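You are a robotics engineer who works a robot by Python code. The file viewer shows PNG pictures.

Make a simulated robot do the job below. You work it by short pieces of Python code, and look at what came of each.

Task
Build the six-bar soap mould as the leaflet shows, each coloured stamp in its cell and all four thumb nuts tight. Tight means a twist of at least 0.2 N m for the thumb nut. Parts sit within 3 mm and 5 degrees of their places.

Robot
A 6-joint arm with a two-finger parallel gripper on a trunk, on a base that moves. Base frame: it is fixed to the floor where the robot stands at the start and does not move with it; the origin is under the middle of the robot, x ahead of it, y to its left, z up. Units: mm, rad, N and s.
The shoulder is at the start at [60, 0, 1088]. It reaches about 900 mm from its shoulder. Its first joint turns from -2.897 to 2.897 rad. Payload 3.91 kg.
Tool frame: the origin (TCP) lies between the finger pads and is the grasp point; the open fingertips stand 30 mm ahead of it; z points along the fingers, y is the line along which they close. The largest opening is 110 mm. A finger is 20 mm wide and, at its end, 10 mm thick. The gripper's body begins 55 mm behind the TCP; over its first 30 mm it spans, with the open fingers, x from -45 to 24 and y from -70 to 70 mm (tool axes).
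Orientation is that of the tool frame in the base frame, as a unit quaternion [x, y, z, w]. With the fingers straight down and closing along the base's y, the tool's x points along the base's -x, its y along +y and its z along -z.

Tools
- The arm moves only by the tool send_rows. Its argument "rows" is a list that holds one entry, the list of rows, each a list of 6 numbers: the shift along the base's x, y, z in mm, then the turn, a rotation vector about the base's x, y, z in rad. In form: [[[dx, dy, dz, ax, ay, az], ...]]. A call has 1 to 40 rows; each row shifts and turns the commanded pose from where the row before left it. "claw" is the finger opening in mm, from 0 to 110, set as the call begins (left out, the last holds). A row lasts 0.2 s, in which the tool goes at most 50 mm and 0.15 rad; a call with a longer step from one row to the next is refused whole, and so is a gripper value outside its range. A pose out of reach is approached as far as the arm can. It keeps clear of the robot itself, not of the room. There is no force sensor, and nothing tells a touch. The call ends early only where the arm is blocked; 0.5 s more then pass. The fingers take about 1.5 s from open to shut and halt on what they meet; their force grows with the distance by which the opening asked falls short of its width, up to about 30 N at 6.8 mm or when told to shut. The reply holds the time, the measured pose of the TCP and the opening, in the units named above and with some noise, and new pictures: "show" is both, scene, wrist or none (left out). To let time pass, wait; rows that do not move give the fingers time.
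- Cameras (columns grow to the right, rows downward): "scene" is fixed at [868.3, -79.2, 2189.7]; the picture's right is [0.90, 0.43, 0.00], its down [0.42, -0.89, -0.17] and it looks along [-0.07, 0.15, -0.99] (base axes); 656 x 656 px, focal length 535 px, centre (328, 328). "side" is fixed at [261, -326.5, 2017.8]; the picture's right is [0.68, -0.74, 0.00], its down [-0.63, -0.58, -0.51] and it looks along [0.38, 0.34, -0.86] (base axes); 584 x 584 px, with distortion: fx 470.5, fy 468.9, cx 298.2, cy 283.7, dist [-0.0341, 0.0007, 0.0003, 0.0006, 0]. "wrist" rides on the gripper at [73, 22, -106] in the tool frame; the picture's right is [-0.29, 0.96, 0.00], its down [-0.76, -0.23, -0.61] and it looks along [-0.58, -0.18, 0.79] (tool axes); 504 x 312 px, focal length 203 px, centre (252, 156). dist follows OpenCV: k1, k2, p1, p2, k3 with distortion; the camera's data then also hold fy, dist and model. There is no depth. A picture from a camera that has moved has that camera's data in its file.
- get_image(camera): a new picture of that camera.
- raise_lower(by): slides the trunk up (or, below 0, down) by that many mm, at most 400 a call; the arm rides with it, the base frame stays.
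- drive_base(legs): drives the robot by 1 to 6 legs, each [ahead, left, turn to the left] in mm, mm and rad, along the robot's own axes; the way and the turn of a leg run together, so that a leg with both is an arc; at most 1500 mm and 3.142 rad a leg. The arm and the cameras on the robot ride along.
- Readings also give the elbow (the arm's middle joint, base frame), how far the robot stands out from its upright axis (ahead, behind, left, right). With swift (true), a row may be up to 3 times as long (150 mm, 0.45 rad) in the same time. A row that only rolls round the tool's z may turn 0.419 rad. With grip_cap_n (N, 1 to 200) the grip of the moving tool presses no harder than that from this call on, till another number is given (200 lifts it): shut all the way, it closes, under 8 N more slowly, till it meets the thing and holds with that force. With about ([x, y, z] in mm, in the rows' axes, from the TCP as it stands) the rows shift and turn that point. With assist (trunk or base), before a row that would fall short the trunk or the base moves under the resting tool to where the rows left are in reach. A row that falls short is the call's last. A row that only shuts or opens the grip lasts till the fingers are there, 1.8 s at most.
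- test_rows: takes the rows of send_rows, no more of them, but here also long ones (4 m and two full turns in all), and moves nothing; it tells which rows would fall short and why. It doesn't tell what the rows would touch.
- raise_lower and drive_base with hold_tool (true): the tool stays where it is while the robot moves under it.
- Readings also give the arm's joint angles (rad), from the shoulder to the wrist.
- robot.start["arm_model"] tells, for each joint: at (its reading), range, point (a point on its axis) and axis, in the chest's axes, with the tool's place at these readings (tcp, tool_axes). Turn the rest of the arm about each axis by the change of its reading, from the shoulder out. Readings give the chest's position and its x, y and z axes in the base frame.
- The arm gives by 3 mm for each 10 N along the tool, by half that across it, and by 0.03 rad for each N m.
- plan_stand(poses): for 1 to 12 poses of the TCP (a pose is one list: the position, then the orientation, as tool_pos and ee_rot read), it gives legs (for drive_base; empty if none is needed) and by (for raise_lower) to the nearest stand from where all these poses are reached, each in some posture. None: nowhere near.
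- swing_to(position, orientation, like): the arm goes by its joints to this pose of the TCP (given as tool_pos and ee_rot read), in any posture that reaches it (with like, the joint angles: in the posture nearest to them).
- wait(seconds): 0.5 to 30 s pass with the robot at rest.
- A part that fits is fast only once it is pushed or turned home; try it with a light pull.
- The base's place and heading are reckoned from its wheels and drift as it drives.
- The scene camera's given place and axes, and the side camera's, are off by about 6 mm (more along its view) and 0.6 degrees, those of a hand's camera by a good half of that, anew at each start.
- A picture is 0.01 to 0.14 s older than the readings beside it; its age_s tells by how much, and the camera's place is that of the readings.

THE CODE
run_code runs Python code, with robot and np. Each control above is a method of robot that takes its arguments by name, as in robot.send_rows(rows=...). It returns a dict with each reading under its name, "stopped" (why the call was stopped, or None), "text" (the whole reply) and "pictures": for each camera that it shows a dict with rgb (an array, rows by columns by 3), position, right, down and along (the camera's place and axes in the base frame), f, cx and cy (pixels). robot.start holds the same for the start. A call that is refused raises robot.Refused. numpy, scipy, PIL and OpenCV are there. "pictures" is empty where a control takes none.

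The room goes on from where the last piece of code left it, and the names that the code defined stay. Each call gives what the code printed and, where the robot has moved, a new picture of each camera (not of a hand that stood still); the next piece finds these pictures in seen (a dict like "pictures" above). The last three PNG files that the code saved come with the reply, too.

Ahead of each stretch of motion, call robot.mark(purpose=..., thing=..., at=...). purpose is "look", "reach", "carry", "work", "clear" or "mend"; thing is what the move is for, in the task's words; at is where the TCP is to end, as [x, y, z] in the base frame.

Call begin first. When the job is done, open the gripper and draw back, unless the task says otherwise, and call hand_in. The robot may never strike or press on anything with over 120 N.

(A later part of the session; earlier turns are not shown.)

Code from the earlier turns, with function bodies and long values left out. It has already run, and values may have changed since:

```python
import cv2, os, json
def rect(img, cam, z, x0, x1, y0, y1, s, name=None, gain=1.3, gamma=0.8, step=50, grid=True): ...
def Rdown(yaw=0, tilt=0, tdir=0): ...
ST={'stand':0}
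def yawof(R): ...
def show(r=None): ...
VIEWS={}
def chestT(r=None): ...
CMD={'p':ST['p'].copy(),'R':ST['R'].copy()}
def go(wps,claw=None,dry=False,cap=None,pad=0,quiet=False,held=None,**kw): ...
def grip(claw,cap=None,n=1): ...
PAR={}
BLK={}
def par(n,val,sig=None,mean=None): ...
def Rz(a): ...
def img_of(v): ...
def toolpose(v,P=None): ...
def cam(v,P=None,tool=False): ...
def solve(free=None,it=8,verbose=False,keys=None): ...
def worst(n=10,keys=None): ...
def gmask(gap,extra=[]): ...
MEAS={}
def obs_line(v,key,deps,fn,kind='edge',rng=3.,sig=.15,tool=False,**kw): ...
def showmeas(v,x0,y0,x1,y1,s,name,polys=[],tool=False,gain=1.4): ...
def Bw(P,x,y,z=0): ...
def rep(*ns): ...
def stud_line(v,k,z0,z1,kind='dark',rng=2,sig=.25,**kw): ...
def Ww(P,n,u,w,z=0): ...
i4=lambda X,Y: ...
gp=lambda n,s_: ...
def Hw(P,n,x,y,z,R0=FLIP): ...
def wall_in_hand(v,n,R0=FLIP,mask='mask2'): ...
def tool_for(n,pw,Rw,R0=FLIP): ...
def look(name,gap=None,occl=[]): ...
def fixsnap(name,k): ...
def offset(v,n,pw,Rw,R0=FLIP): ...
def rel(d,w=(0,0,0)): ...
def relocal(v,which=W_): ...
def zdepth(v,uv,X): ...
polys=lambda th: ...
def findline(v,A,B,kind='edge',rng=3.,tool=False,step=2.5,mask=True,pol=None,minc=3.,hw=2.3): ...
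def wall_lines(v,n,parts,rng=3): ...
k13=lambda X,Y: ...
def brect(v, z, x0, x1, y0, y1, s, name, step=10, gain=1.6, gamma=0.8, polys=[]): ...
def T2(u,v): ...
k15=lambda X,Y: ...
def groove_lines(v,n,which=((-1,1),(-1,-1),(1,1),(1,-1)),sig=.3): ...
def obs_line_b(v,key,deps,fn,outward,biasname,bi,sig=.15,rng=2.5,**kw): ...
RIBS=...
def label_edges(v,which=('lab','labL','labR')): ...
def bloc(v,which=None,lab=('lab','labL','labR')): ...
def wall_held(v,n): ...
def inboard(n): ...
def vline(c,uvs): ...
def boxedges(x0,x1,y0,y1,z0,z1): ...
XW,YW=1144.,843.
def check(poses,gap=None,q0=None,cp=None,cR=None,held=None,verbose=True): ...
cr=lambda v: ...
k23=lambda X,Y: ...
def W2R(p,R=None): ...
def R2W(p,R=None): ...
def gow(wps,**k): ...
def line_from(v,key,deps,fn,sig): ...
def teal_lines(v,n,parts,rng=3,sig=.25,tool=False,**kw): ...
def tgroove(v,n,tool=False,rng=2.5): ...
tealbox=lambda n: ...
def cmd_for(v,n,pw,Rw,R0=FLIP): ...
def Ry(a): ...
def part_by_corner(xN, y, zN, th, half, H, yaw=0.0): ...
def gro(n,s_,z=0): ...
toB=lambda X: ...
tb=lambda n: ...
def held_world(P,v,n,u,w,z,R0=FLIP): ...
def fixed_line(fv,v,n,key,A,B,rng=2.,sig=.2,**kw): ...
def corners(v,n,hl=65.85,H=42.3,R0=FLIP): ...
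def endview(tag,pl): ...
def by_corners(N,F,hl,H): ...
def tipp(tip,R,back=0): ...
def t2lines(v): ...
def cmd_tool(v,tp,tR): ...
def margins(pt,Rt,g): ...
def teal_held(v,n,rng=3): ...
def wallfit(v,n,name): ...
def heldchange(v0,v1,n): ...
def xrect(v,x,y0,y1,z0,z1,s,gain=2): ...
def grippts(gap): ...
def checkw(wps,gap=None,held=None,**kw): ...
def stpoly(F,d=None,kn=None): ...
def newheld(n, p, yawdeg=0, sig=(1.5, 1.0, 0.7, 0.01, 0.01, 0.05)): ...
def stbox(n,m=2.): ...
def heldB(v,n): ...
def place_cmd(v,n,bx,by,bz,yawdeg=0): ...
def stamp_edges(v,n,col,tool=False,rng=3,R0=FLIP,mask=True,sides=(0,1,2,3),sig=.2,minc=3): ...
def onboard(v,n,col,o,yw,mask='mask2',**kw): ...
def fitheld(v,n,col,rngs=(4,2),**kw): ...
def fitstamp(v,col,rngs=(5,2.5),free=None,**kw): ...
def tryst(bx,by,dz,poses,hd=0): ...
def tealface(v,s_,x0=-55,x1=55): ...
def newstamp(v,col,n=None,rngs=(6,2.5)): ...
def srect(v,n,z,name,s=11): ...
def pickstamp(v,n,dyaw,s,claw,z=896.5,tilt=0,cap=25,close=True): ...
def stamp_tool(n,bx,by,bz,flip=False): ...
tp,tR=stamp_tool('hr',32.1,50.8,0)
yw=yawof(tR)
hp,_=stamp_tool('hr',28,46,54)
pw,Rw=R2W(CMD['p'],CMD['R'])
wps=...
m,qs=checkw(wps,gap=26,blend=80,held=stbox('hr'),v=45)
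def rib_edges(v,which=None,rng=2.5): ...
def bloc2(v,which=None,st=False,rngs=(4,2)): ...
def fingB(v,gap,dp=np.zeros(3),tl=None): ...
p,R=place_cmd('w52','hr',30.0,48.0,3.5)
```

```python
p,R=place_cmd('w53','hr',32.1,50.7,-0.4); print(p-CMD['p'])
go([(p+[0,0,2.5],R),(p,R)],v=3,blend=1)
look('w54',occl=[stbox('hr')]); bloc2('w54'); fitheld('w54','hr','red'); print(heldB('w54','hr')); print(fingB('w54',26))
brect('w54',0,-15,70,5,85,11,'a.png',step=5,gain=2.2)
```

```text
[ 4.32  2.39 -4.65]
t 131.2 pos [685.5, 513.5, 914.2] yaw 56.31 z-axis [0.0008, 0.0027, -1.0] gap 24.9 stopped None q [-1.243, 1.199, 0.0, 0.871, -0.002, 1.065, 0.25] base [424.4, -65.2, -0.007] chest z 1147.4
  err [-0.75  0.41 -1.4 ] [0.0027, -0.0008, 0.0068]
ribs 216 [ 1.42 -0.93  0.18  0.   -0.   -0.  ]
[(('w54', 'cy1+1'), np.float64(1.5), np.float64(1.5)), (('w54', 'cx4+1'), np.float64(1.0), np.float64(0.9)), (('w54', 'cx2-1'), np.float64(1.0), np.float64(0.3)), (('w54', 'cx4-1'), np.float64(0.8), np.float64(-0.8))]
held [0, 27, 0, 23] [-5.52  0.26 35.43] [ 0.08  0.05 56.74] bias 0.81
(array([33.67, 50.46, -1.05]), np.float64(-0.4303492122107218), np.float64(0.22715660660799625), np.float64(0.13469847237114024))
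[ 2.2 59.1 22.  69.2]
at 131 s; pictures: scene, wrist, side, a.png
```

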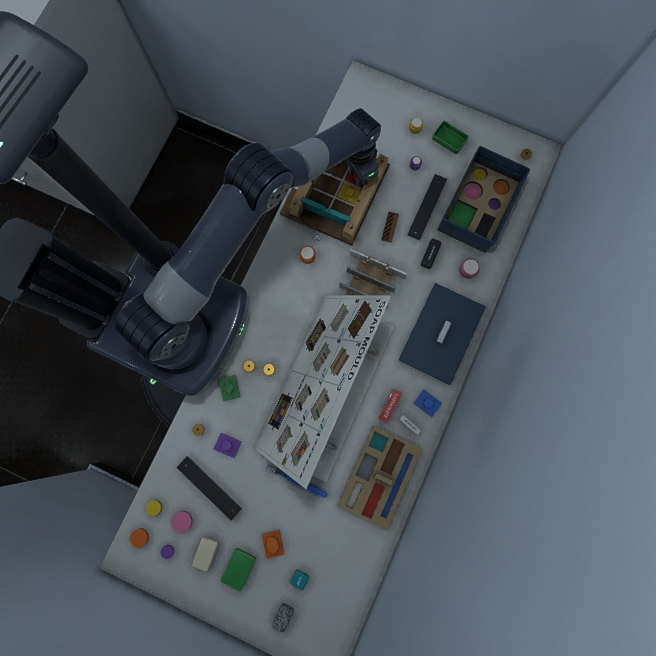

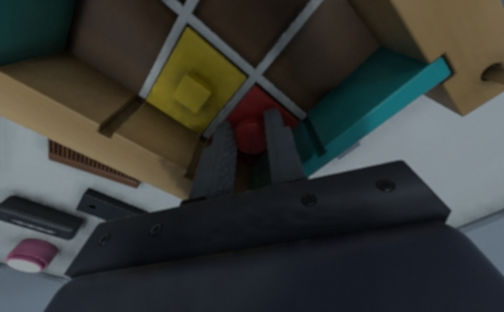

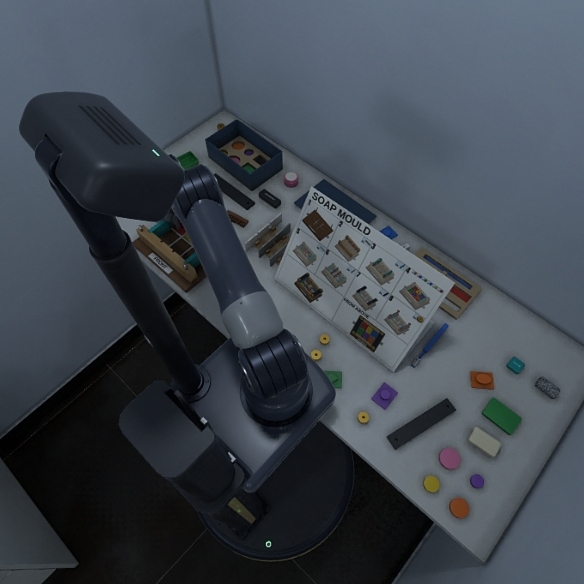

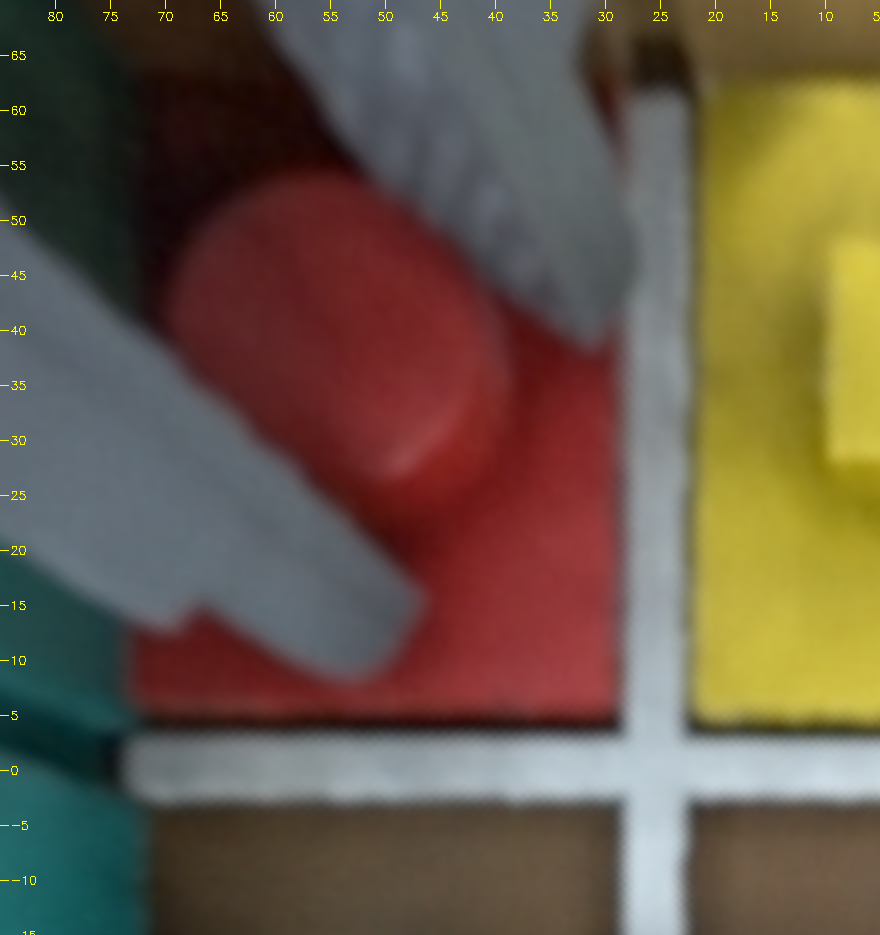

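```python
print(XW,YW,PAR['blue'])
fixsnap('S5','S'); rect(img_of('S5'),cam('S5'),872.6,1030,1160,0,130,7,'a.png',step=10)
cpW,cRW=R2W(*chestT())
c=PAR['blue']
for dy,tl in((-60,0),(-60,10),(-60,15),(-60,20),(0,0),(60,0),(60,15),(-90,0),(-30,0),(-30,15)):
    yw=np.degrees(c[3])+dy; R=Rdown(yw,tl,yw); f=np.array([np.cos(np.radians(yw)),np.sin(np.radians(yw)),0]); p=tipp(c[:3]+[0,0,6]-3*f,R,.7)
    m,qs=check([(p,R)],gap=32,q0=[-.2,1,0,1,0,1.1,.2-np.radians(yw)],cp=cpW,cR=cRW,verbose=False); print(dy,tl,np.round(m[0],1),qs[0])
```

```text
1144.0 843.0 [1083.01   58.3   861.1    -0.21]
-60 0 [  0.   35.6 165.8   2.2 675.7 867.1] [-0.2   1.24  0.    0.85  0.    1.06  1.46]
-60 10 [  0.   29.8 162.9   7.  650.2 865.4] [-0.27  1.24  0.    0.86 -0.2   1.04  1.63]
-60 15 [  0.   24.8 162.4   9.4 638.8 864.5] [-0.3   1.24  0.    0.86 -0.3   1.05  1.71]
-60 20 [  0.   18.4 162.4  11.8 628.4 863.7] [-0.34  1.26  0.    0.86 -0.4   1.07  1.8 ]
0 0 [  0.   36.1 127.2  16.2 722.6 867.1] [-0.2   1.23  0.    0.86  0.    1.05  0.41]
60 0 [  0.   36.3 124.3   6.1 732.3 867.1] [-0.2   1.23  0.    0.86  0.    1.05 -0.64]
60 15 [  0.   29.9 116.4  21.6 749.6 864.5] [-0.13  1.14  0.    1.11  0.26  0.71 -0.89]
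-90 0 [  0.   35.3 167.5  -1.1 687.  867.1] [-0.2   1.24  0.    0.84  0.    1.06  1.98]
-30 0 [  0.   36.  151.    8.6 685.9 867.1] [-0.2   1.23  0.    0.86  0.    1.05  0.94]
-30 15 [  0.   24.2 142.2  25.8 659.9 864.5] [-0.29  1.17  0.    1.04 -0.3   0.82  1.22]
at 131 s; pictures: a.png
```

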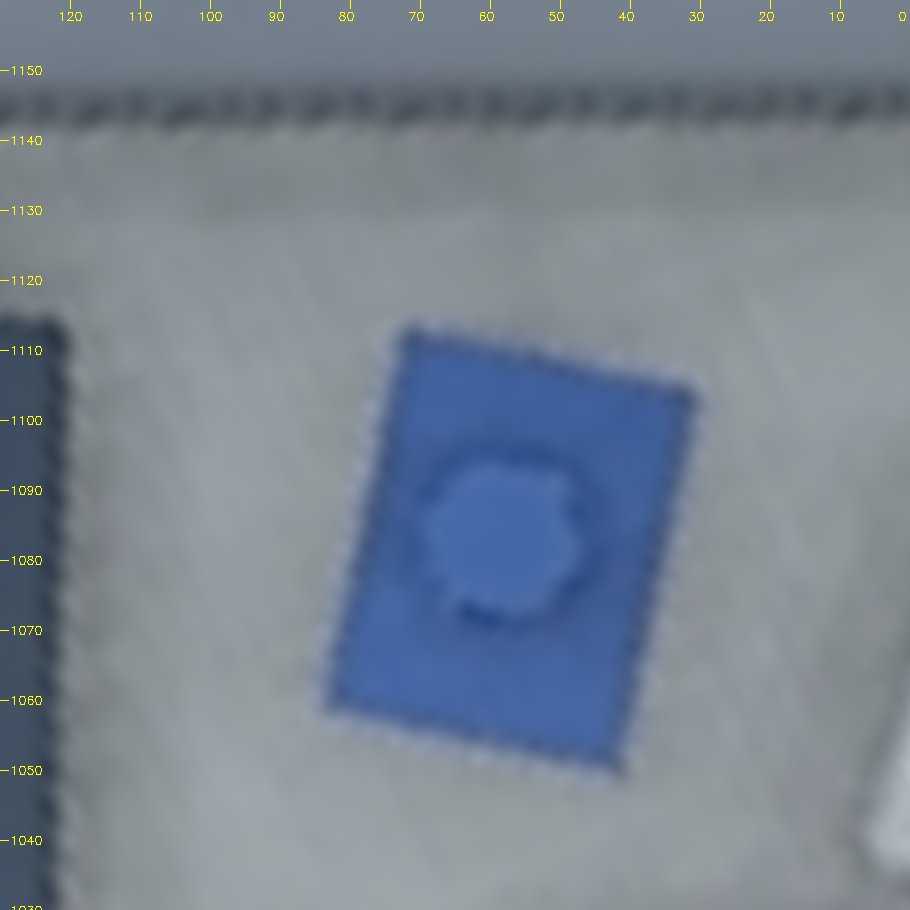

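```python
c=PAR['blue']; yw=np.degrees(c[3])+90; ex=np.array([np.cos(c[3]),np.sin(c[3]),0]); g=c[:3]-15*ex; g[2]=897
pw,Rw=R2W(CMD['p'],CMD['R'])
wps=[(pw+[-2,-3,14],Rw),(pw+[-2,-5,90],Rw),([900,400,1085],Rdown(68)),([g[0]-15,190,1060],Rdown(yw)),([g[0]-3,g[1]+10,1000],Rdown(yw)),([g[0]-3,g[1],950],Rdown(yw))]
m,qs=checkw(wps+[(g,Rdown(yw))],gap=60,blend=70,v=45); print(np.round(m[:,1:4].T))
```

```text
n 22 ikerr 0.0 arm-leaf 35 grip-leaf 54 back 17 left 280 zmin 866.3 
 q min [-1.24  0.98  0.    0.75  0.    1.01 -1.15] 
 q max [-0.21  1.21  0.    0.94  0.    1.4   0.25] end [-0.21  1.21  0.    0.92  0.    1.01 -1.15]
[[271. 279. 284. 270. 249. 225. 198. 174. 149. 124. 103.  94.  99. 112. 123. 115. 102.  82.  62.  49.  40.  35.]
 [277. 281. 279. 257. 231. 207. 178. 143. 108.  78.  56.  54.  73.  91. 102. 106. 108. 111. 121. 132. 139. 143.]
 [406. 407. 397. 363. 325. 286. 248. 211. 176. 147. 120.  94.  68.  46.  32.  25.  21.  20.  19.  18.  17.  17.]]
at 131 s; pictures: none, as the robot has not moved
```

```python
robot.mark(purpose='clear',thing='red stamp',at=[float(x) for x in W2R(pw+[-3,-6,70])])
grip(30)
gow([(pw+[-2,-3,14],Rw),(pw+[-3,-6,70],Rw)],v=30,blend=8,vend=20)
look('w55'); bloc2('w55'); onboard('w55','rB','red',[33,50.5],0)
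brect('w55',0,-15,70,-30,85,8,'b.png',step=5,gain=2.)
robot.mark(purpose='reach',thing='blue stamp',at=[float(x) for x in W2R(g)])
gow([(pw+[5,-10,110],Rw)]+wps[2:],claw=60,blend=70,v=45)
look('w56'); n=newstamp('w56','blue'); srect('w56',n,11.7,'a.png')
```

```text
t 131.7 pos [685.3, 513.2, 914.3] yaw 55.69 z-axis [0.0026, 0.0036, -1.0] gap 29.9 stopped None q [-1.243, 1.199, 0.0, 0.873, -0.002, 1.066, 0.258] base [424.4, -65.2, -0.007] chest z 1147.4
t 133.0 pos [683.5, 506.4, 983.4] yaw 55.69 z-axis [0.0026, 0.0036, -1.0] gap 29.9 stopped None q [-1.241, 1.068, 0.0, 0.906, -0.002, 1.164, 0.257] base [424.4, -65.2, -0.007] chest z 1147.4
  err [ 0.32 -0.73 -2.2 ] [0.0036, -0.0026, -0.0039]
ribs 203 [ 0.52 -0.51  0.15 -0.    0.   -0.  ]
[(('w55', 'cx3+1'), np.float64(2.2), np.float64(-2.2)), (('w55', 'cx4+1'), np.float64(1.7), np.float64(1.6)), (('w55', 'cy1+1'), np.float64(1.5), np.float64(1.5)), (('w55', 'cx2-1'), np.float64(1.2), np.float64(-1.2))]
rB [10, 23, 12, 31] board xy [32.81 50.3 ] deg -0.25 bias 0.41
t 137.5 pos [1066.9, 53.5, 948.5] yaw 77.50 z-axis [0.0003, 0.0028, -1.0] gap 59.5 stopped None q [-0.208, 1.105, 0.0, 0.953, 0.003, 1.082, -1.157] base [424.4, -65.2, -0.007] chest z 1148.0
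  err [ 0.74 -1.87 -1.5 ] [0.0028, -0.0003, 0.0036]
blueP [23, 24, 31, 35] [1083.48   60.51  861.1 ] deg -12.12 bias 0.41 shift [0.47 2.21]
at 137 s; pictures: scene, wrist, side, b.png, a.png
```

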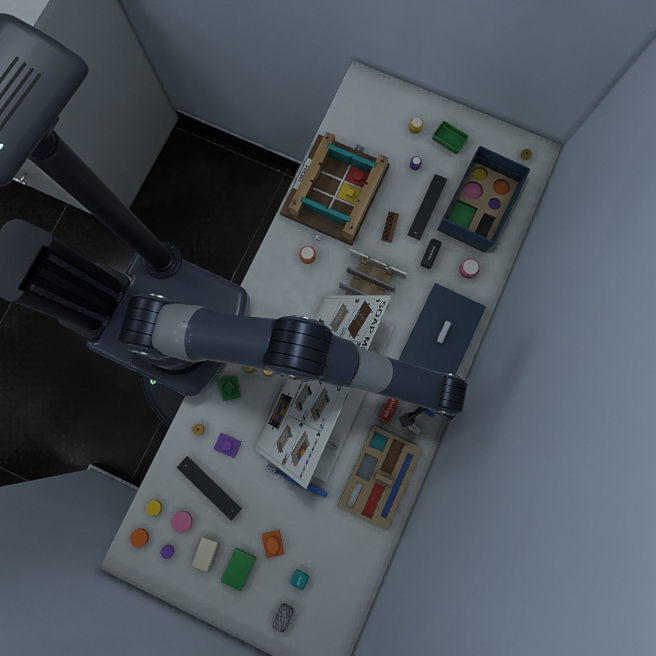

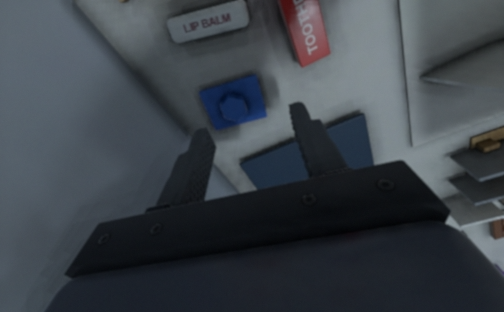

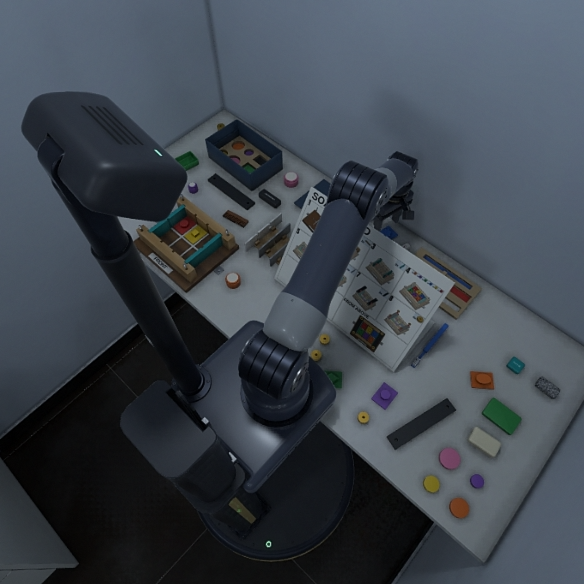

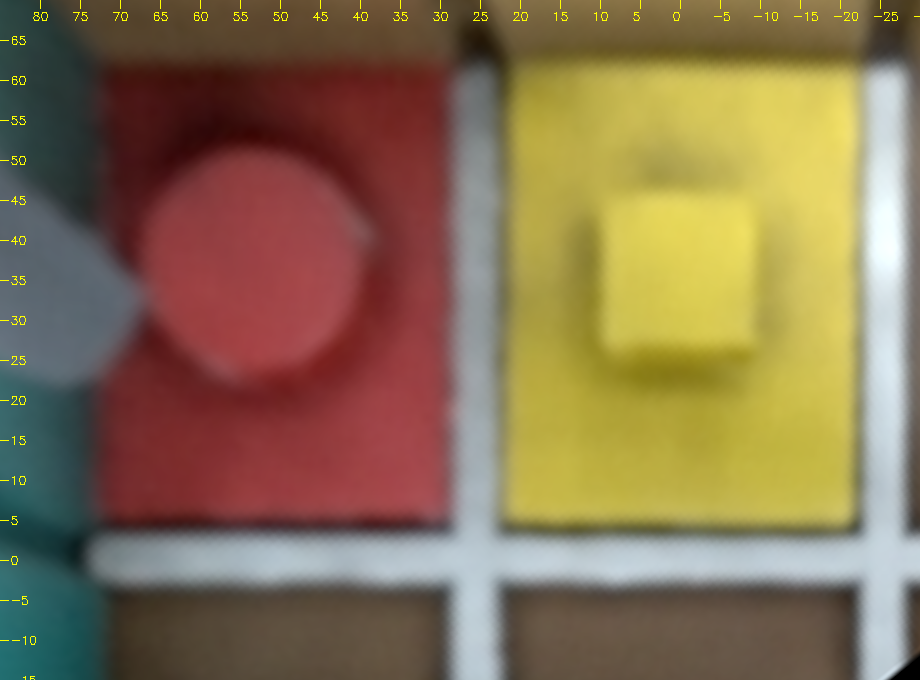

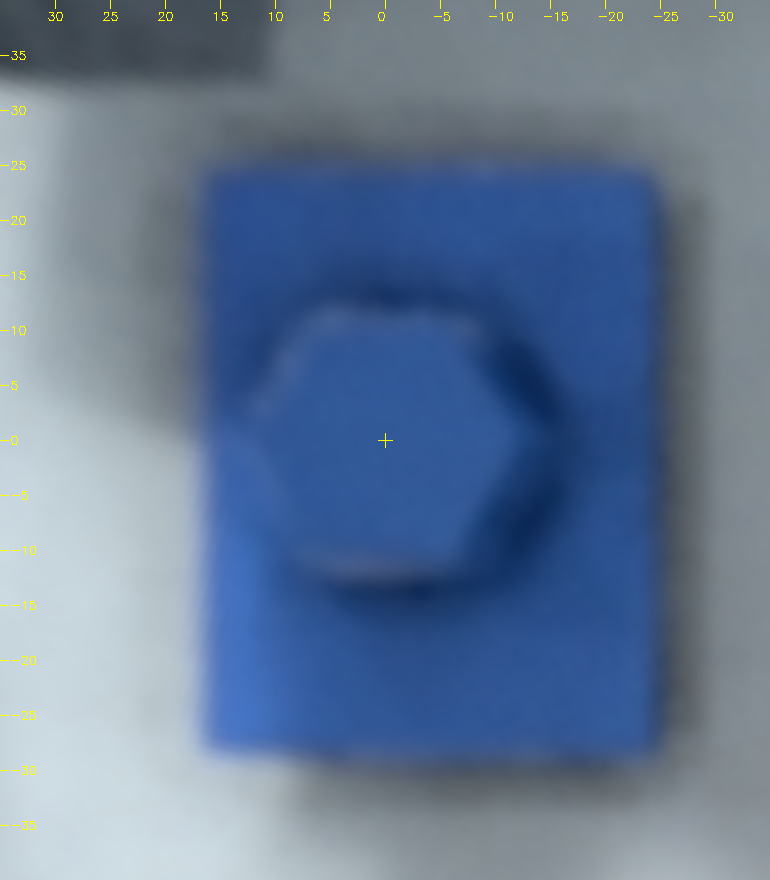

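```python
c=PAR['blueP']; yw=np.degrees(c[3])+90; ex=np.array([np.cos(c[3]),np.sin(c[3]),0]); g=c[:3]-13*ex; g[2]=896.7
p,R=cmd_tool('w56',g,Rdown(yw)); print(p,yawof(R),CMD['p']); p[2]=897.2; R=Rdown(yawof(R))
go([(p+[0,0,18],R),(p,R)],v=28,blend=10)
grip(0,cap=25)
look('w57'); newheld('hb',[0,0,35.5],-90,sig=(2,1,.5,.01,.01,.06)); fitheld('w57','hb','blue')
showmeas('w57',170,40,330,180,6,'a.png',stpoly(lambda u,w,z:Hw(PAR,'hb',u,w,z)),tool=True)
```

```text
[1070.     56.6   897.28] 77.01234084030658 [1066.16   55.37  950.  ]
t 139.1 pos [1071.1, 55.3, 896.2] yaw 76.93 z-axis [0.0003, 0.0028, -1.0] gap 59.5 stopped None q [-0.211, 1.211, 0.0, 0.918, 0.002, 1.011, -1.145] base [424.4, -65.2, -0.007] chest z 1148.0
  err [ 1.1 -1.3 -1. ] [0.0028, -0.0003, -0.0015]
t 140.7 pos [1070.9, 55.2, 896.3] yaw 76.93 z-axis [0.0, 0.0, -1.0] gap 21.4 stopped None q [-0.211, 1.211, 0.0, 0.918, 0.002, 1.012, -1.145] base [424.4, -65.2, -0.007] chest z 1148.0
held [11, 19, 11, 46] [-0.09 -0.12 35.14] [ 0.66  0.16 90.14] bias 0.68
at 141 s; pictures: scene, wrist, side, a.png
```

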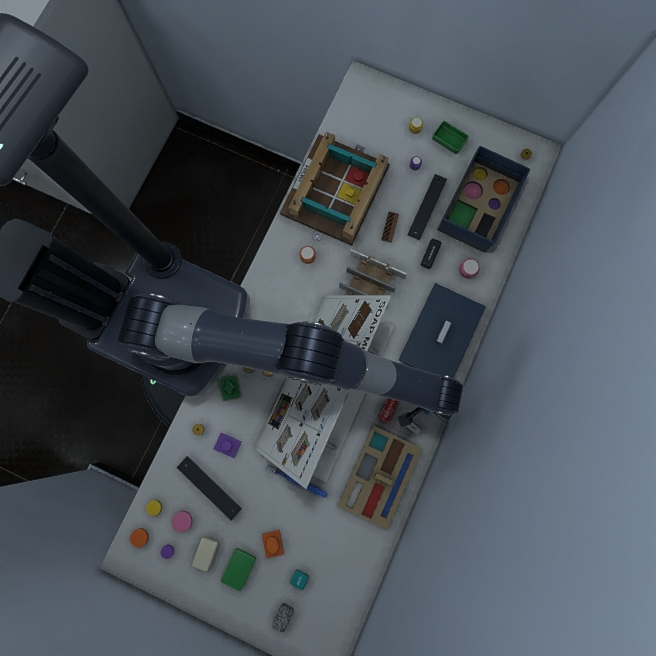

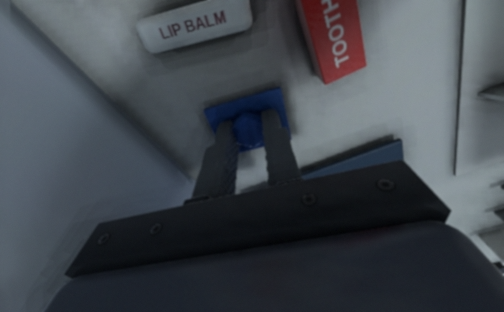

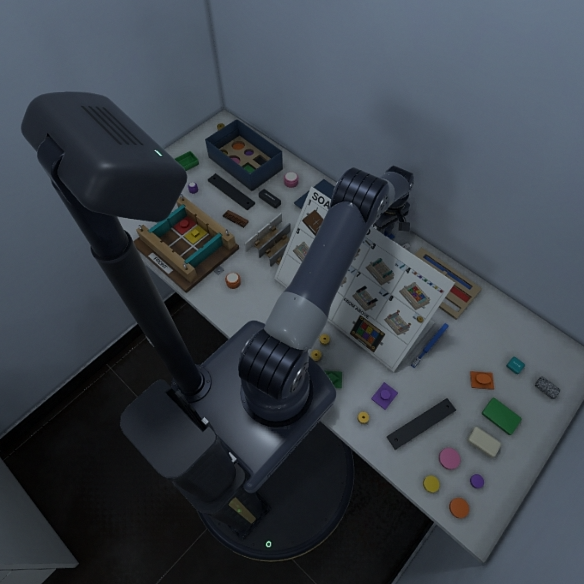

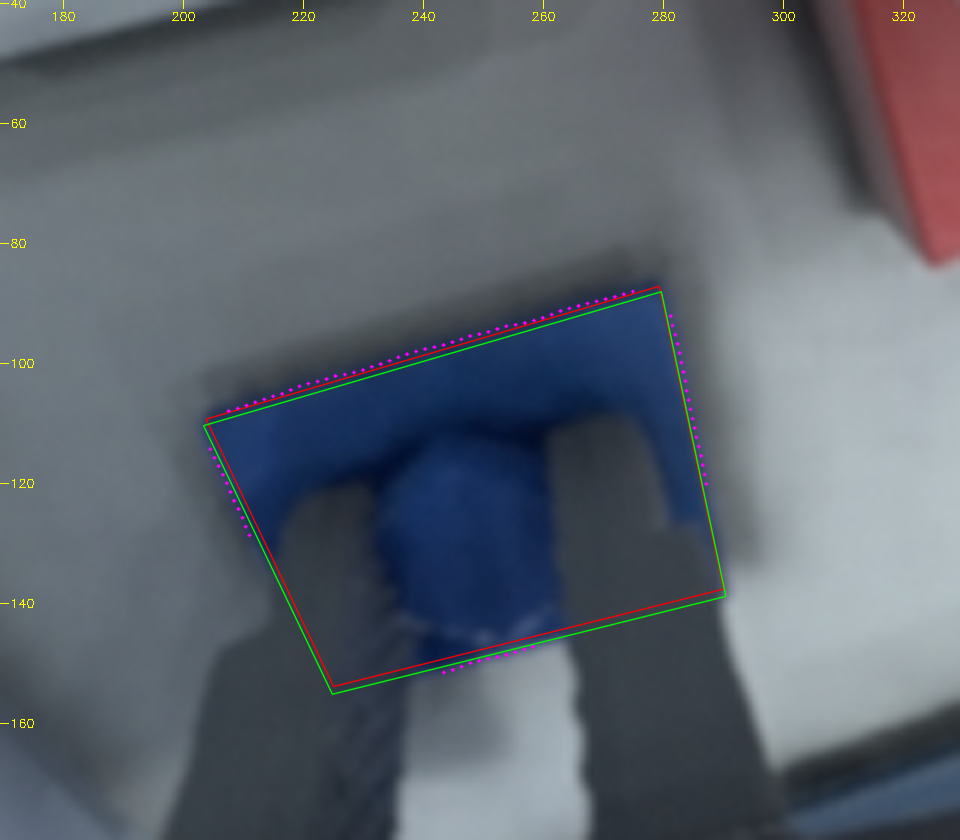

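```python
tp,tR=stamp_tool('hb',32.1,-51,0); yw=yawof(tR); print(tp,yw)
hp,_=stamp_tool('hb',27,-46,6); hp=hp-np.array([.6,-1,0])
pw,Rw=R2W(CMD['p'],CMD['R'])
wps=[(pw+[-3,0,100],Rw),([1040,200,1060],Rdown(80)),([870,400,1075],Rdown(87)),(hp+[0,0,125],Rdown(yw)),(hp+[0,0,45],Rdown(yw))]
m,qs=checkw(wps,gap=22,blend=60,held=stbox('hb'),v=45)
if m[:,1:3].min()>30:
    robot.mark(purpose='carry',thing='blue stamp',at=[float(x) for x in W2R(tp)])
    gow(wps,blend=60,v=45,vend=16,quiet=True); show(); print(ST['p']-CMD['p'])
    if np.abs(ST['p']-CMD['p'])[:2].max()<2.6:
        gow([(hp,Rdown(yw))],v=20)
    look('w58',occl=[stbox('hb')])
    showmeas('w58',0,0,504,312,3,'a.png',[[Bw(PAR,-60,s_*25.5),Bw(PAR,60,s_*25.5)] for s_ in(1,-1)]+[[Bw(PAR,0,-73),Bw(PAR,0,73)]])
```

```text
[683.03 416.97 914.23] 90.65665542493933
n 21 ikerr 0.0 arm-leaf 45 grip-leaf 46 back 16 left 375 zmin 874.6 
 q min [-1.19  0.8   0.    0.82 -0.    0.94 -1.14] 
 q max [-0.21  1.18  0.    1.29  0.    1.33 -0.39] end [-1.19  0.92  0.    1.29 -0.    0.94 -0.39]
t 145.8 pos [682.9, 420.6, 966.5] yaw 89.92 z-axis [-0.0028, 0.0028, -1.0] gap 21.4 stopped None q [-1.187, 0.908, 0.0, 1.3, 0.005, 0.929, -0.396] base [424.4, -65.2, -0.007] chest z 1147.8
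[ 0.44 -0.88  1.27]
t 147.0 pos [682.8, 420.9, 918.1] yaw 89.92 z-axis [-0.0028, 0.0028, -1.0] gap 21.4 stopped None q [-1.189, 1.0, 0.0, 1.293, 0.005, 0.843, -0.394] base [424.4, -65.2, -0.007] chest z 1147.8
  err [ 0.34 -0.58 -2.13] [0.0028, 0.0028, -0.0009]
at 147 s; pictures: scene, wrist, side, a.png
```

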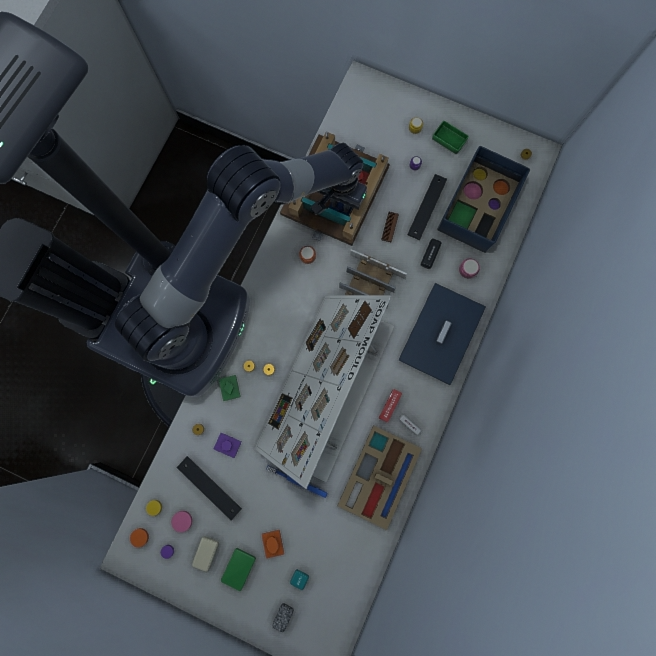

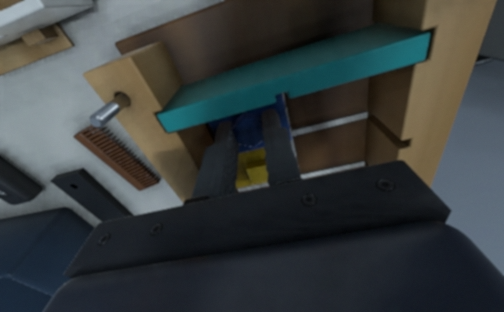

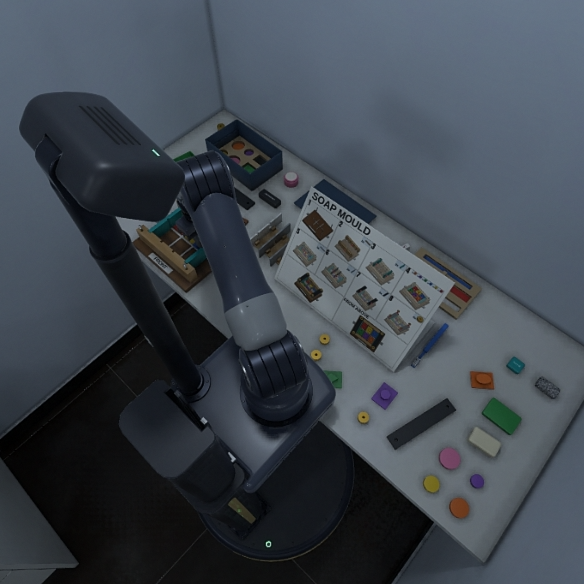

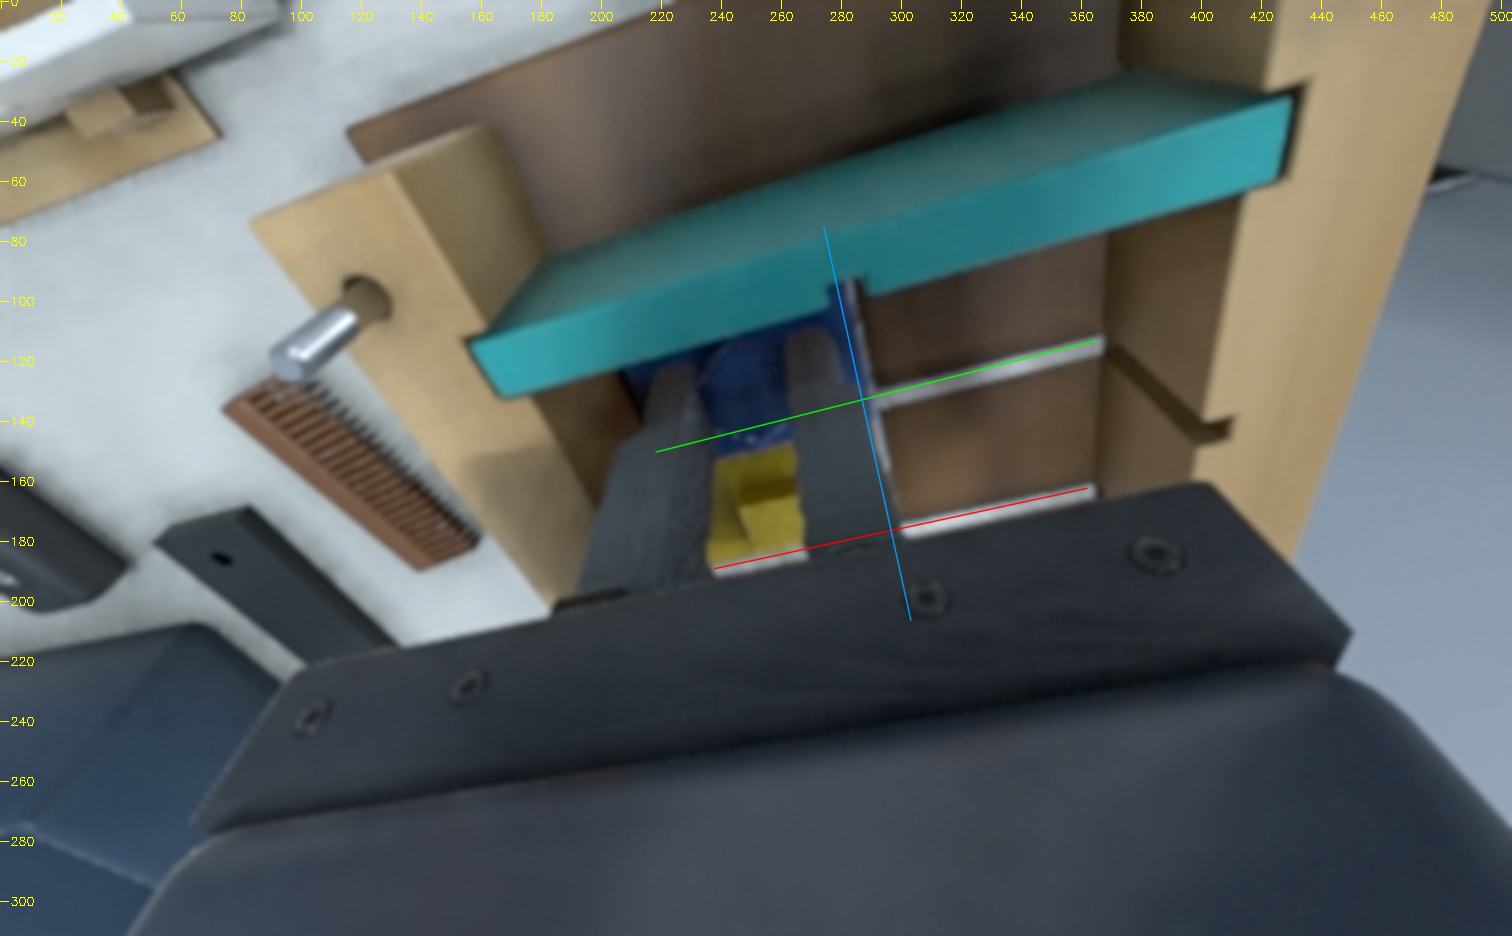

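```python
par('mo',[61.3,94.7,-61.3,-94.7,72.8,84.2,-73.3,-84.7,42.3,42.3],[1]*8+[.4,.4]); par('mos',[0,0,0,0],[.006]*4)
def medge(k):
    i,a0,a1={'Bi':(0,-68,68),'Bo':(1,-100,100),'Fi':(2,-68,68),'Fo':(3,-100,100),'Li':(4,-58,58),'Lo':(5,-60,60),'Ri':(6,-58,58),'Ro':(7,-60,60)}[k[:2]]
    low=k.endswith('0')
    def pt(P,a):
        o=P['mo'][i]+P['mos'][i//2]*a; z=0 if low else P['mo'][8+(i>3)]
        return Bw(P,o,a,z) if i<4 else Bw(P,a,o,z)
    segs=[(-68,-31),(-20,20),(31,68)] if k[:2] in('Bi','Fi') else [(-58,-6),(6,58)] if k[:2] in('Li','Ri') else [(a0,0),(0,a1)]
    return [(lambda P,a=a,b=b:(pt(P,a),pt(P,b))) for a,b in segs]
def mould_edges(v,ks,rng=2.5,sig=.25):
    n={}
    for k in ks:
        for j,fn in enumerate(medge(k)): n[k]=n.get(k,0)+obs_line(v,'m'+k+str(j),['board','mo','mos'],fn,'edge',rng,sig,minc=4)
    return n
VE={'w48':['Fi','Li','Lo','Ri','Ro','Bi','Bo'],'w52':['Fi','Fo','Li','Lo','Ri','Ro','Bi','Bo'],'w53':['Fi','Li','Lo','Bi','Bo'],'w54':['Fi','Li','Lo','Bi','Bo'],'w55':['Fi','Fo','Li','Lo','Ri','Ro','Bi','Bo'],'w46':['Li','Lo','Ri','Ro'],'w47':['Li','Lo','Ri','Ro']}
for r_ in(3,1.5):
    for v,ks in VE.items(): o=mould_edges(v,ks,r_)
    solve(free=['mo','mos']+['dv_'+v for v in VE])
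rep('mo','mos'); worst(12,lambda k:k[1][0]=='m' if isinstance(k[1],str) else False)
for r_ in(4,2):
    o=mould_edges('w58',['Bi','Bo','Fi','Fo','Ri','Ro'],r_); n=rib_edges('w58',['cx1','cx3'],r_); solve(free=['dv_w58'])
print(o,n); rep('dv_w58'); worst(8,lambda k:k[0]=='w58'); print(heldB('w58','hb'),fingB('w58',22))
showmeas('w58',60,0,504,210,3,'a.png',[list(fn(PAR)) for k in['Bi','Bo','Fi','Fo','Ri','Ro'] for fn in medge(k)]+stpoly(lambda u,w,z:held_world(PAR,'w58','hb',u,w,z)))
```

```text
mo [62.0153, 96.2268, -60.8489, -93.8267, 72.7247, 84.6283, -73.8785, -85.5081, 42.1866, 41.9469] sd [0.17, 0.232, 0.069, 0.14, 0.081, 0.099, 0.115, 0.129, 0.222, 0.14]
mos [-0.0, -0.0027, 0.003, 0.0023] sd [0.001, 0.001, 0.001, 0.001]
[(('w48', 'mBo0'), np.float64(3.4), np.float64(3.3)), (('w54', 'mLi1'), np.float64(2.6), np.float64(-2.6)), (('w55', 'mBo1'), np.float64(2.3), np.float64(0.8)), (('w53', 'mBo0'), np.float64(1.7), np.float64(-0.8)), (('w55', 'mBo0'), np.float64(1.6), np.float64(1.0)), (('w55', 'mFo1'), np.float64(1.4), np.float64(-0.9)), (('w52', 'mBo0'), np.float64(1.4), np.float64(-0.5)), (('w54', 'mBo0'), np.float64(1.4), np.float64(-0.1)), (('w53', 'mLo1'), np.float64(0.9), np.float64(0.9)), (('w52', 'mLo1'), np.float64(0.9), np.float64(-0.7)), (('w47', 'mLi0'), np.float64(0.9), np.float64(0.9)), (('w54', 'mLo1'), np.float64(0.8), np.float64(0.8))]
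{'Bi': 10, 'Bo': 22, 'Fi': 27, 'Fo': 0, 'Ri': 55, 'Ro': 42} 71
dv_w58 [0.8437, -1.0738, -0.2361, -0.0002, -0.0029, 0.0013] sd [0.081, 0.053, 0.072, 0.001, 0.002, 0.001]
[(('w58', 'mBo0'), np.float64(1.2), np.float64(-0.4)), (('w58', 'mRo1'), np.float64(0.7), np.float64(0.6)), (('w58', 'mBi0'), np.float64(0.6), np.float64(0.3)), (('w58', 'mRi1'), np.float64(0.6), np.float64(-0.5)), (('w58', 'cx3-1'), np.float64(0.3), np.float64(-0.3)), (('w58', 'mRo0'), np.float64(0.3), np.float64(0.2)), (('w58', 'cx1-1'), np.float64(0.3), np.float64(0.3)), (('w58', 'mRi0'), np.float64(0.2), np.float64(-0.2))]
(array([ 27.22, -45.41,   4.34]), np.float64(0.029439514948093753), np.float64(0.33028640541333715), np.float64(-0.2476897159537812)) [  1.6  52.6 -55.8 -35.5]
at 147 s; pictures: a.png
```

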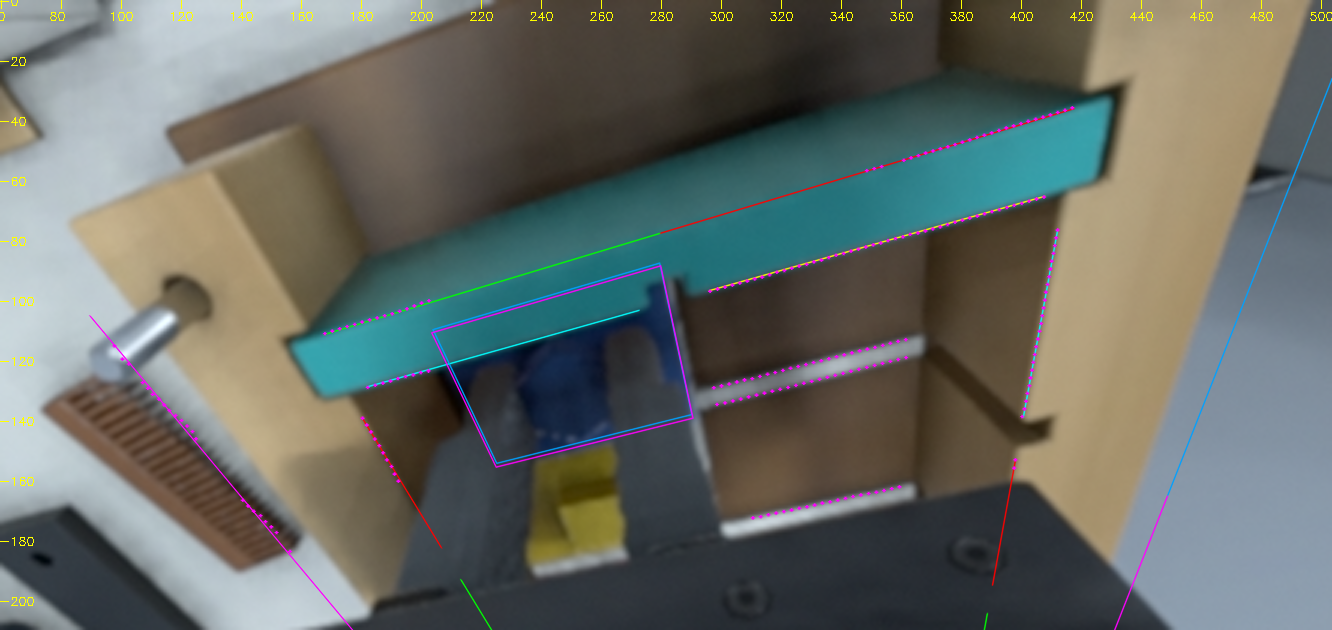

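```python
p,R=place_cmd('w58','hb',32.0,-51.3,-0.3); print(p-CMD['p'])
go([(p+[0,0,2.5],R),(p,R)],v=3.5,blend=1)
def mloc(v,ks,ribs,rngs=(4,2)):
    for r_ in rngs:
        o=mould_edges(v,ks,r_); n=rib_edges(v,ribs,r_) if ribs!=[] else 0; solve(free=['dv_'+v])
    print(o,n,np.round(PAR['dv_'+v],4).tolist()); worst(4,lambda k:k[0]==v)
look('w59',occl=[stbox('hb')]); mloc('w59',['Bi','Bo','Fi','Ri','Ro'],['cx1','cx3']); print(heldB('w59','hb'),fingB('w59',22))
brect('w59',0,-25,70,-65,30,9,'a.png',step=5,gain=2.2)
```

```text
[ 4.77 -5.91 -4.64]
t 147.9 pos [687.4, 413.7, 914.4] yaw 89.92 z-axis [-0.0028, 0.0028, -1.0] gap 21.4 stopped None q [-1.175, 1.0, 0.0, 1.311, 0.005, 0.826, -0.408] base [424.4, -65.2, -0.007] chest z 1147.8
  err [ 0.18 -1.87 -1.19] [0.0028, 0.0028, -0.0004]
{'Bi': 4, 'Bo': 20, 'Fi': 24, 'Ri': 54, 'Ro': 43} 52 [0.2227, 0.3352, 0.1281, -0.0076, -0.0046, 0.0044]
[(('w59', 'mBo0'), np.float64(1.4), np.float64(-0.4)), (('w59', 'mRo1'), np.float64(1.1), np.float64(1.0)), (('w59', 'mBi0'), np.float64(1.0), np.float64(0.2)), (('w59', 'cx3-1'), np.float64(0.5), np.float64(-0.5))]
(array([ 31.5 , -51.62,  -0.22]), np.float64(0.20867314016992852), np.float64(0.3613534419257165), np.float64(-0.8261747413577659)) [  5.8  56.9 -61.8 -41.3]
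at 148 s; pictures: scene, wrist, side, a.png
```

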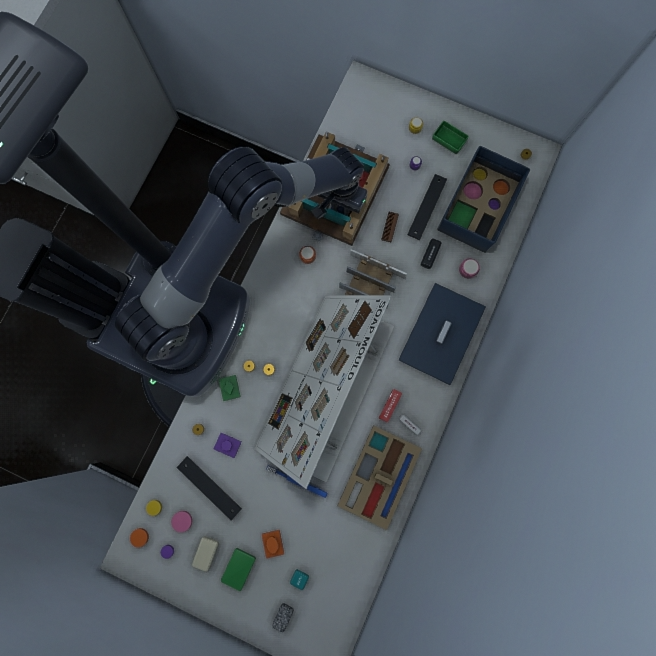

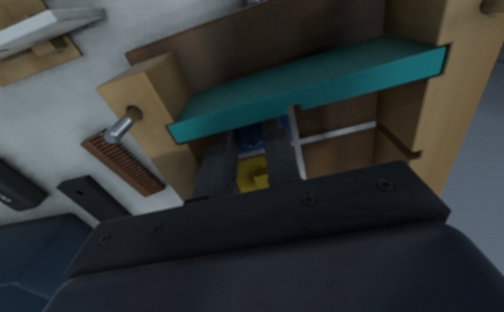

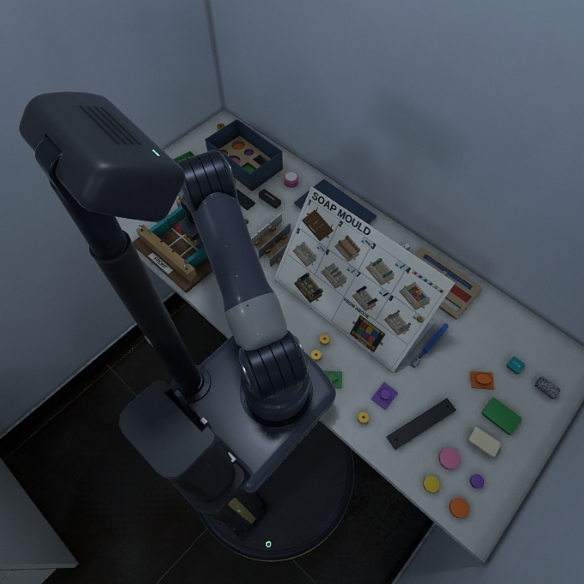

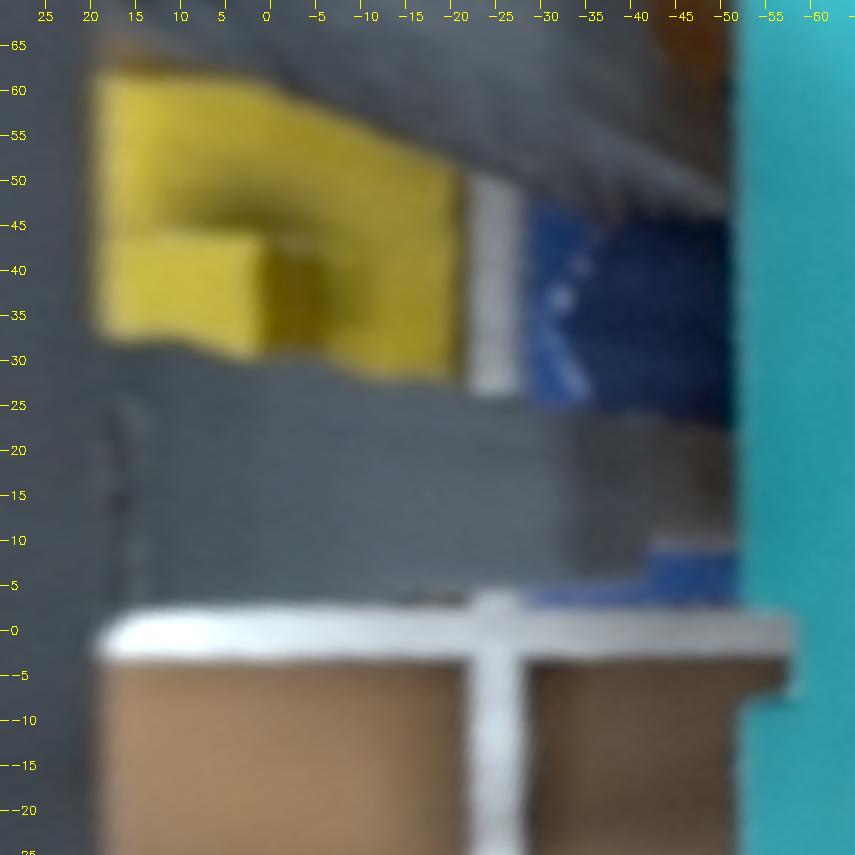

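```python
VIEWS['w59']['mask']=cv2.erode(gmask(ST['gap']),np.ones((5,5),np.uint8))
mloc('w59',['Bi','Bo','Fi','Ri','Ro'],['cx1','cx3','cy2'],(2,1.5)); print(heldB('w59','hb'),fingB('w59',22))
showmeas('w59',200,80,360,200,7,'a.png',stpoly(lambda u,w,z:held_world(PAR,'w59','hb',u,w,z)),gain=2)
```

```text
{'Bi': 5, 'Bo': 19, 'Fi': 24, 'Ri': 68, 'Ro': 46} 58 [0.2585, 0.2934, 0.1722, -0.0077, -0.006, 0.0032]
[(('w59', 'mBi0'), np.float64(1.4), np.float64(0.9)), (('w59', 'mBo0'), np.float64(1.2), np.float64(-0.4)), (('w59', 'mRo1'), np.float64(1.2), np.float64(1.1)), (('w59', 'cy2-1'), np.float64(1.1), np.float64(-1.0))]
(array([ 31.59, -51.66,  -0.17]), np.float64(0.13869264652516514), np.float64(0.4406155289566622), np.float64(-0.8307894961291163)) [  5.8  57.  -61.8 -41.4]
at 148 s; pictures: a.png
```

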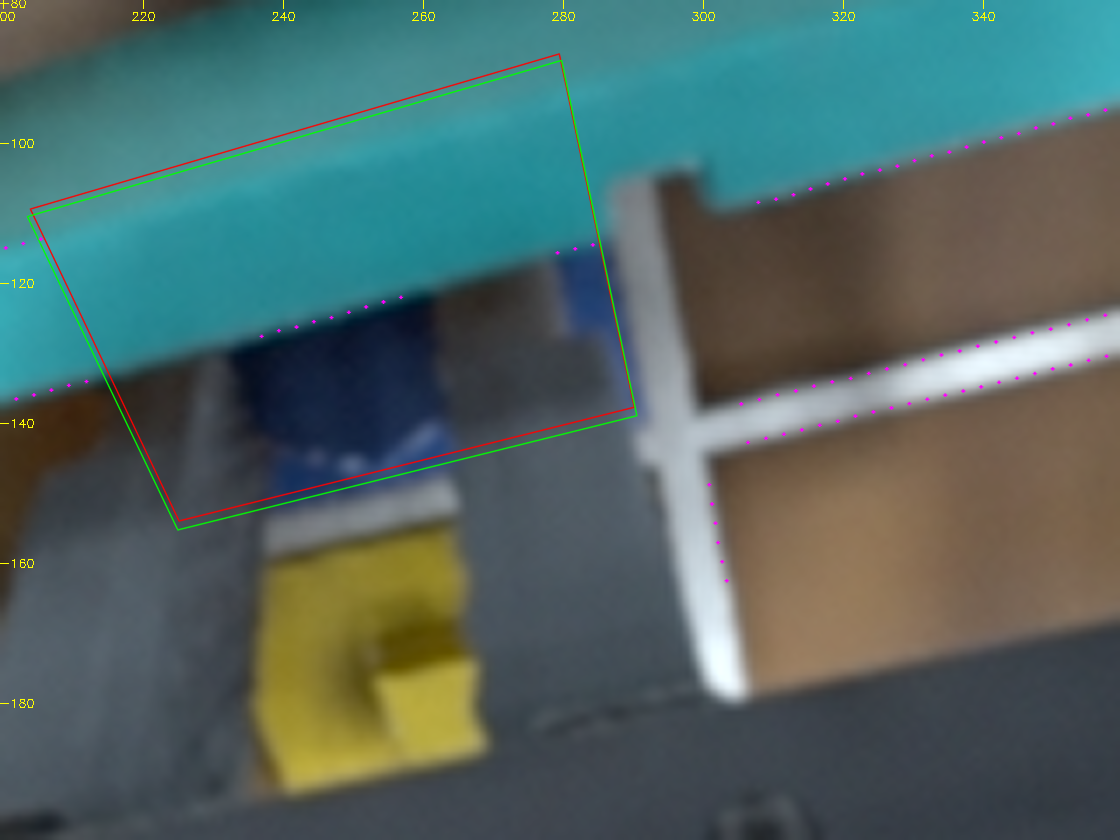

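```python
go([rel([.9,.2,0])],v=3)
look('w60',occl=[]); VIEWS['w60']['mask']=cv2.erode(gmask(ST['gap']),np.ones((5,5),np.uint8)); mloc('w60',['Bi','Bo','Fi','Ri','Ro'],['cx1','cx3','cy2']); o=heldB('w60','hb'); print(o)
if abs(o[0][0]-32.3)<.9:
    pw,Rw=R2W(CMD['p'],CMD['R'])
    robot.mark(purpose='clear',thing='blue stamp',at=[float(x) for x in W2R(pw+[-2,3,85])])
    grip(26)
    gow([(pw+[-.3,2,14],Rw),(pw+[-2,3,85],Rw)],v=30,blend=8,vend=20)
    look('w61'); mloc('w61',['Bi','Bo','Fi','Ri','Ro'],['cx1','cx2','cx3','cx4','cy2','cy3','cy1']); onboard('w61','bB','blue',[32,-51.4],0)
    brect('w61',0,-25,70,-85,80,6,'a.png',step=5,gain=2.)
```

```text
t 148.4 pos [689.0, 414.3, 913.9] yaw 89.92 z-axis [-0.0028, 0.0028, -1.0] gap 21.4 stopped None q [-1.173, 1.004, 0.0, 1.307, 0.005, 0.827, -0.412] base [424.4, -65.2, -0.007] chest z 1147.8
  err [ 0.88 -1.47 -1.69] [0.0028, 0.0028, -0.0004]
{'Bi': 5, 'Bo': 21, 'Fi': 25, 'Ri': 69, 'Ro': 46} 63 [0.0703, 0.4132, -0.432, -0.0074, -0.0066, 0.0025]
[(('w60', 'mBi0'), np.float64(1.4), np.float64(1.1)), (('w60', 'mRo1'), np.float64(1.4), np.float64(1.3)), (('w60', 'mBo0'), np.float64(1.3), np.float64(-0.3)), (('w60', 'cy2-1'), np.float64(0.9), np.float64(-0.8))]
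(array([ 33.17, -51.36,  -1.06]), np.float64(0.08601249675164013), np.float64(0.573053851133685), np.float64(-0.8240366316290814))
t 149.2 pos [688.5, 414.8, 914.3] yaw 89.92 z-axis [-0.0028, 0.0028, -1.0] gap 25.6 stopped None q [-1.175, 1.005, 0.0, 1.306, 0.005, 0.829, -0.41] base [424.4, -65.2, -0.007] chest z 1147.8
t 150.6 pos [687.3, 417.8, 999.8] yaw 89.92 z-axis [-0.0028, 0.0028, -1.0] gap 25.6 stopped None q [-1.178, 0.848, 0.0, 1.288, 0.003, 1.0, -0.405] base [424.4, -65.2, -0.007] chest z 1147.8
  err [ 1.14 -1.   -0.79] [0.0028, 0.0028, -0.0004]
{'Bi': 15, 'Bo': 0, 'Fi': 37, 'Ri': 51, 'Ro': 44} 141 [0.3464, 0.2938, 0.0947, -0.0065, -0.0024, 0.0012]
[(('w61', 'cy2+1'), np.float64(2.4), np.float64(-2.2)), (('w61', 'mBi1'), np.float64(2.3), np.float64(-1.9)), (('w61', 'cx4-1'), np.float64(2.0), np.float64(-2.0)), (('w61', 'cx2-1'), np.float64(1.7), np.float64(-1.6))]
bB [18, 23, 29, 0] board xy [ 32.81 -52.07] deg 0.02 bias 0.62
at 151 s; pictures: scene, wrist, side, a.png
```

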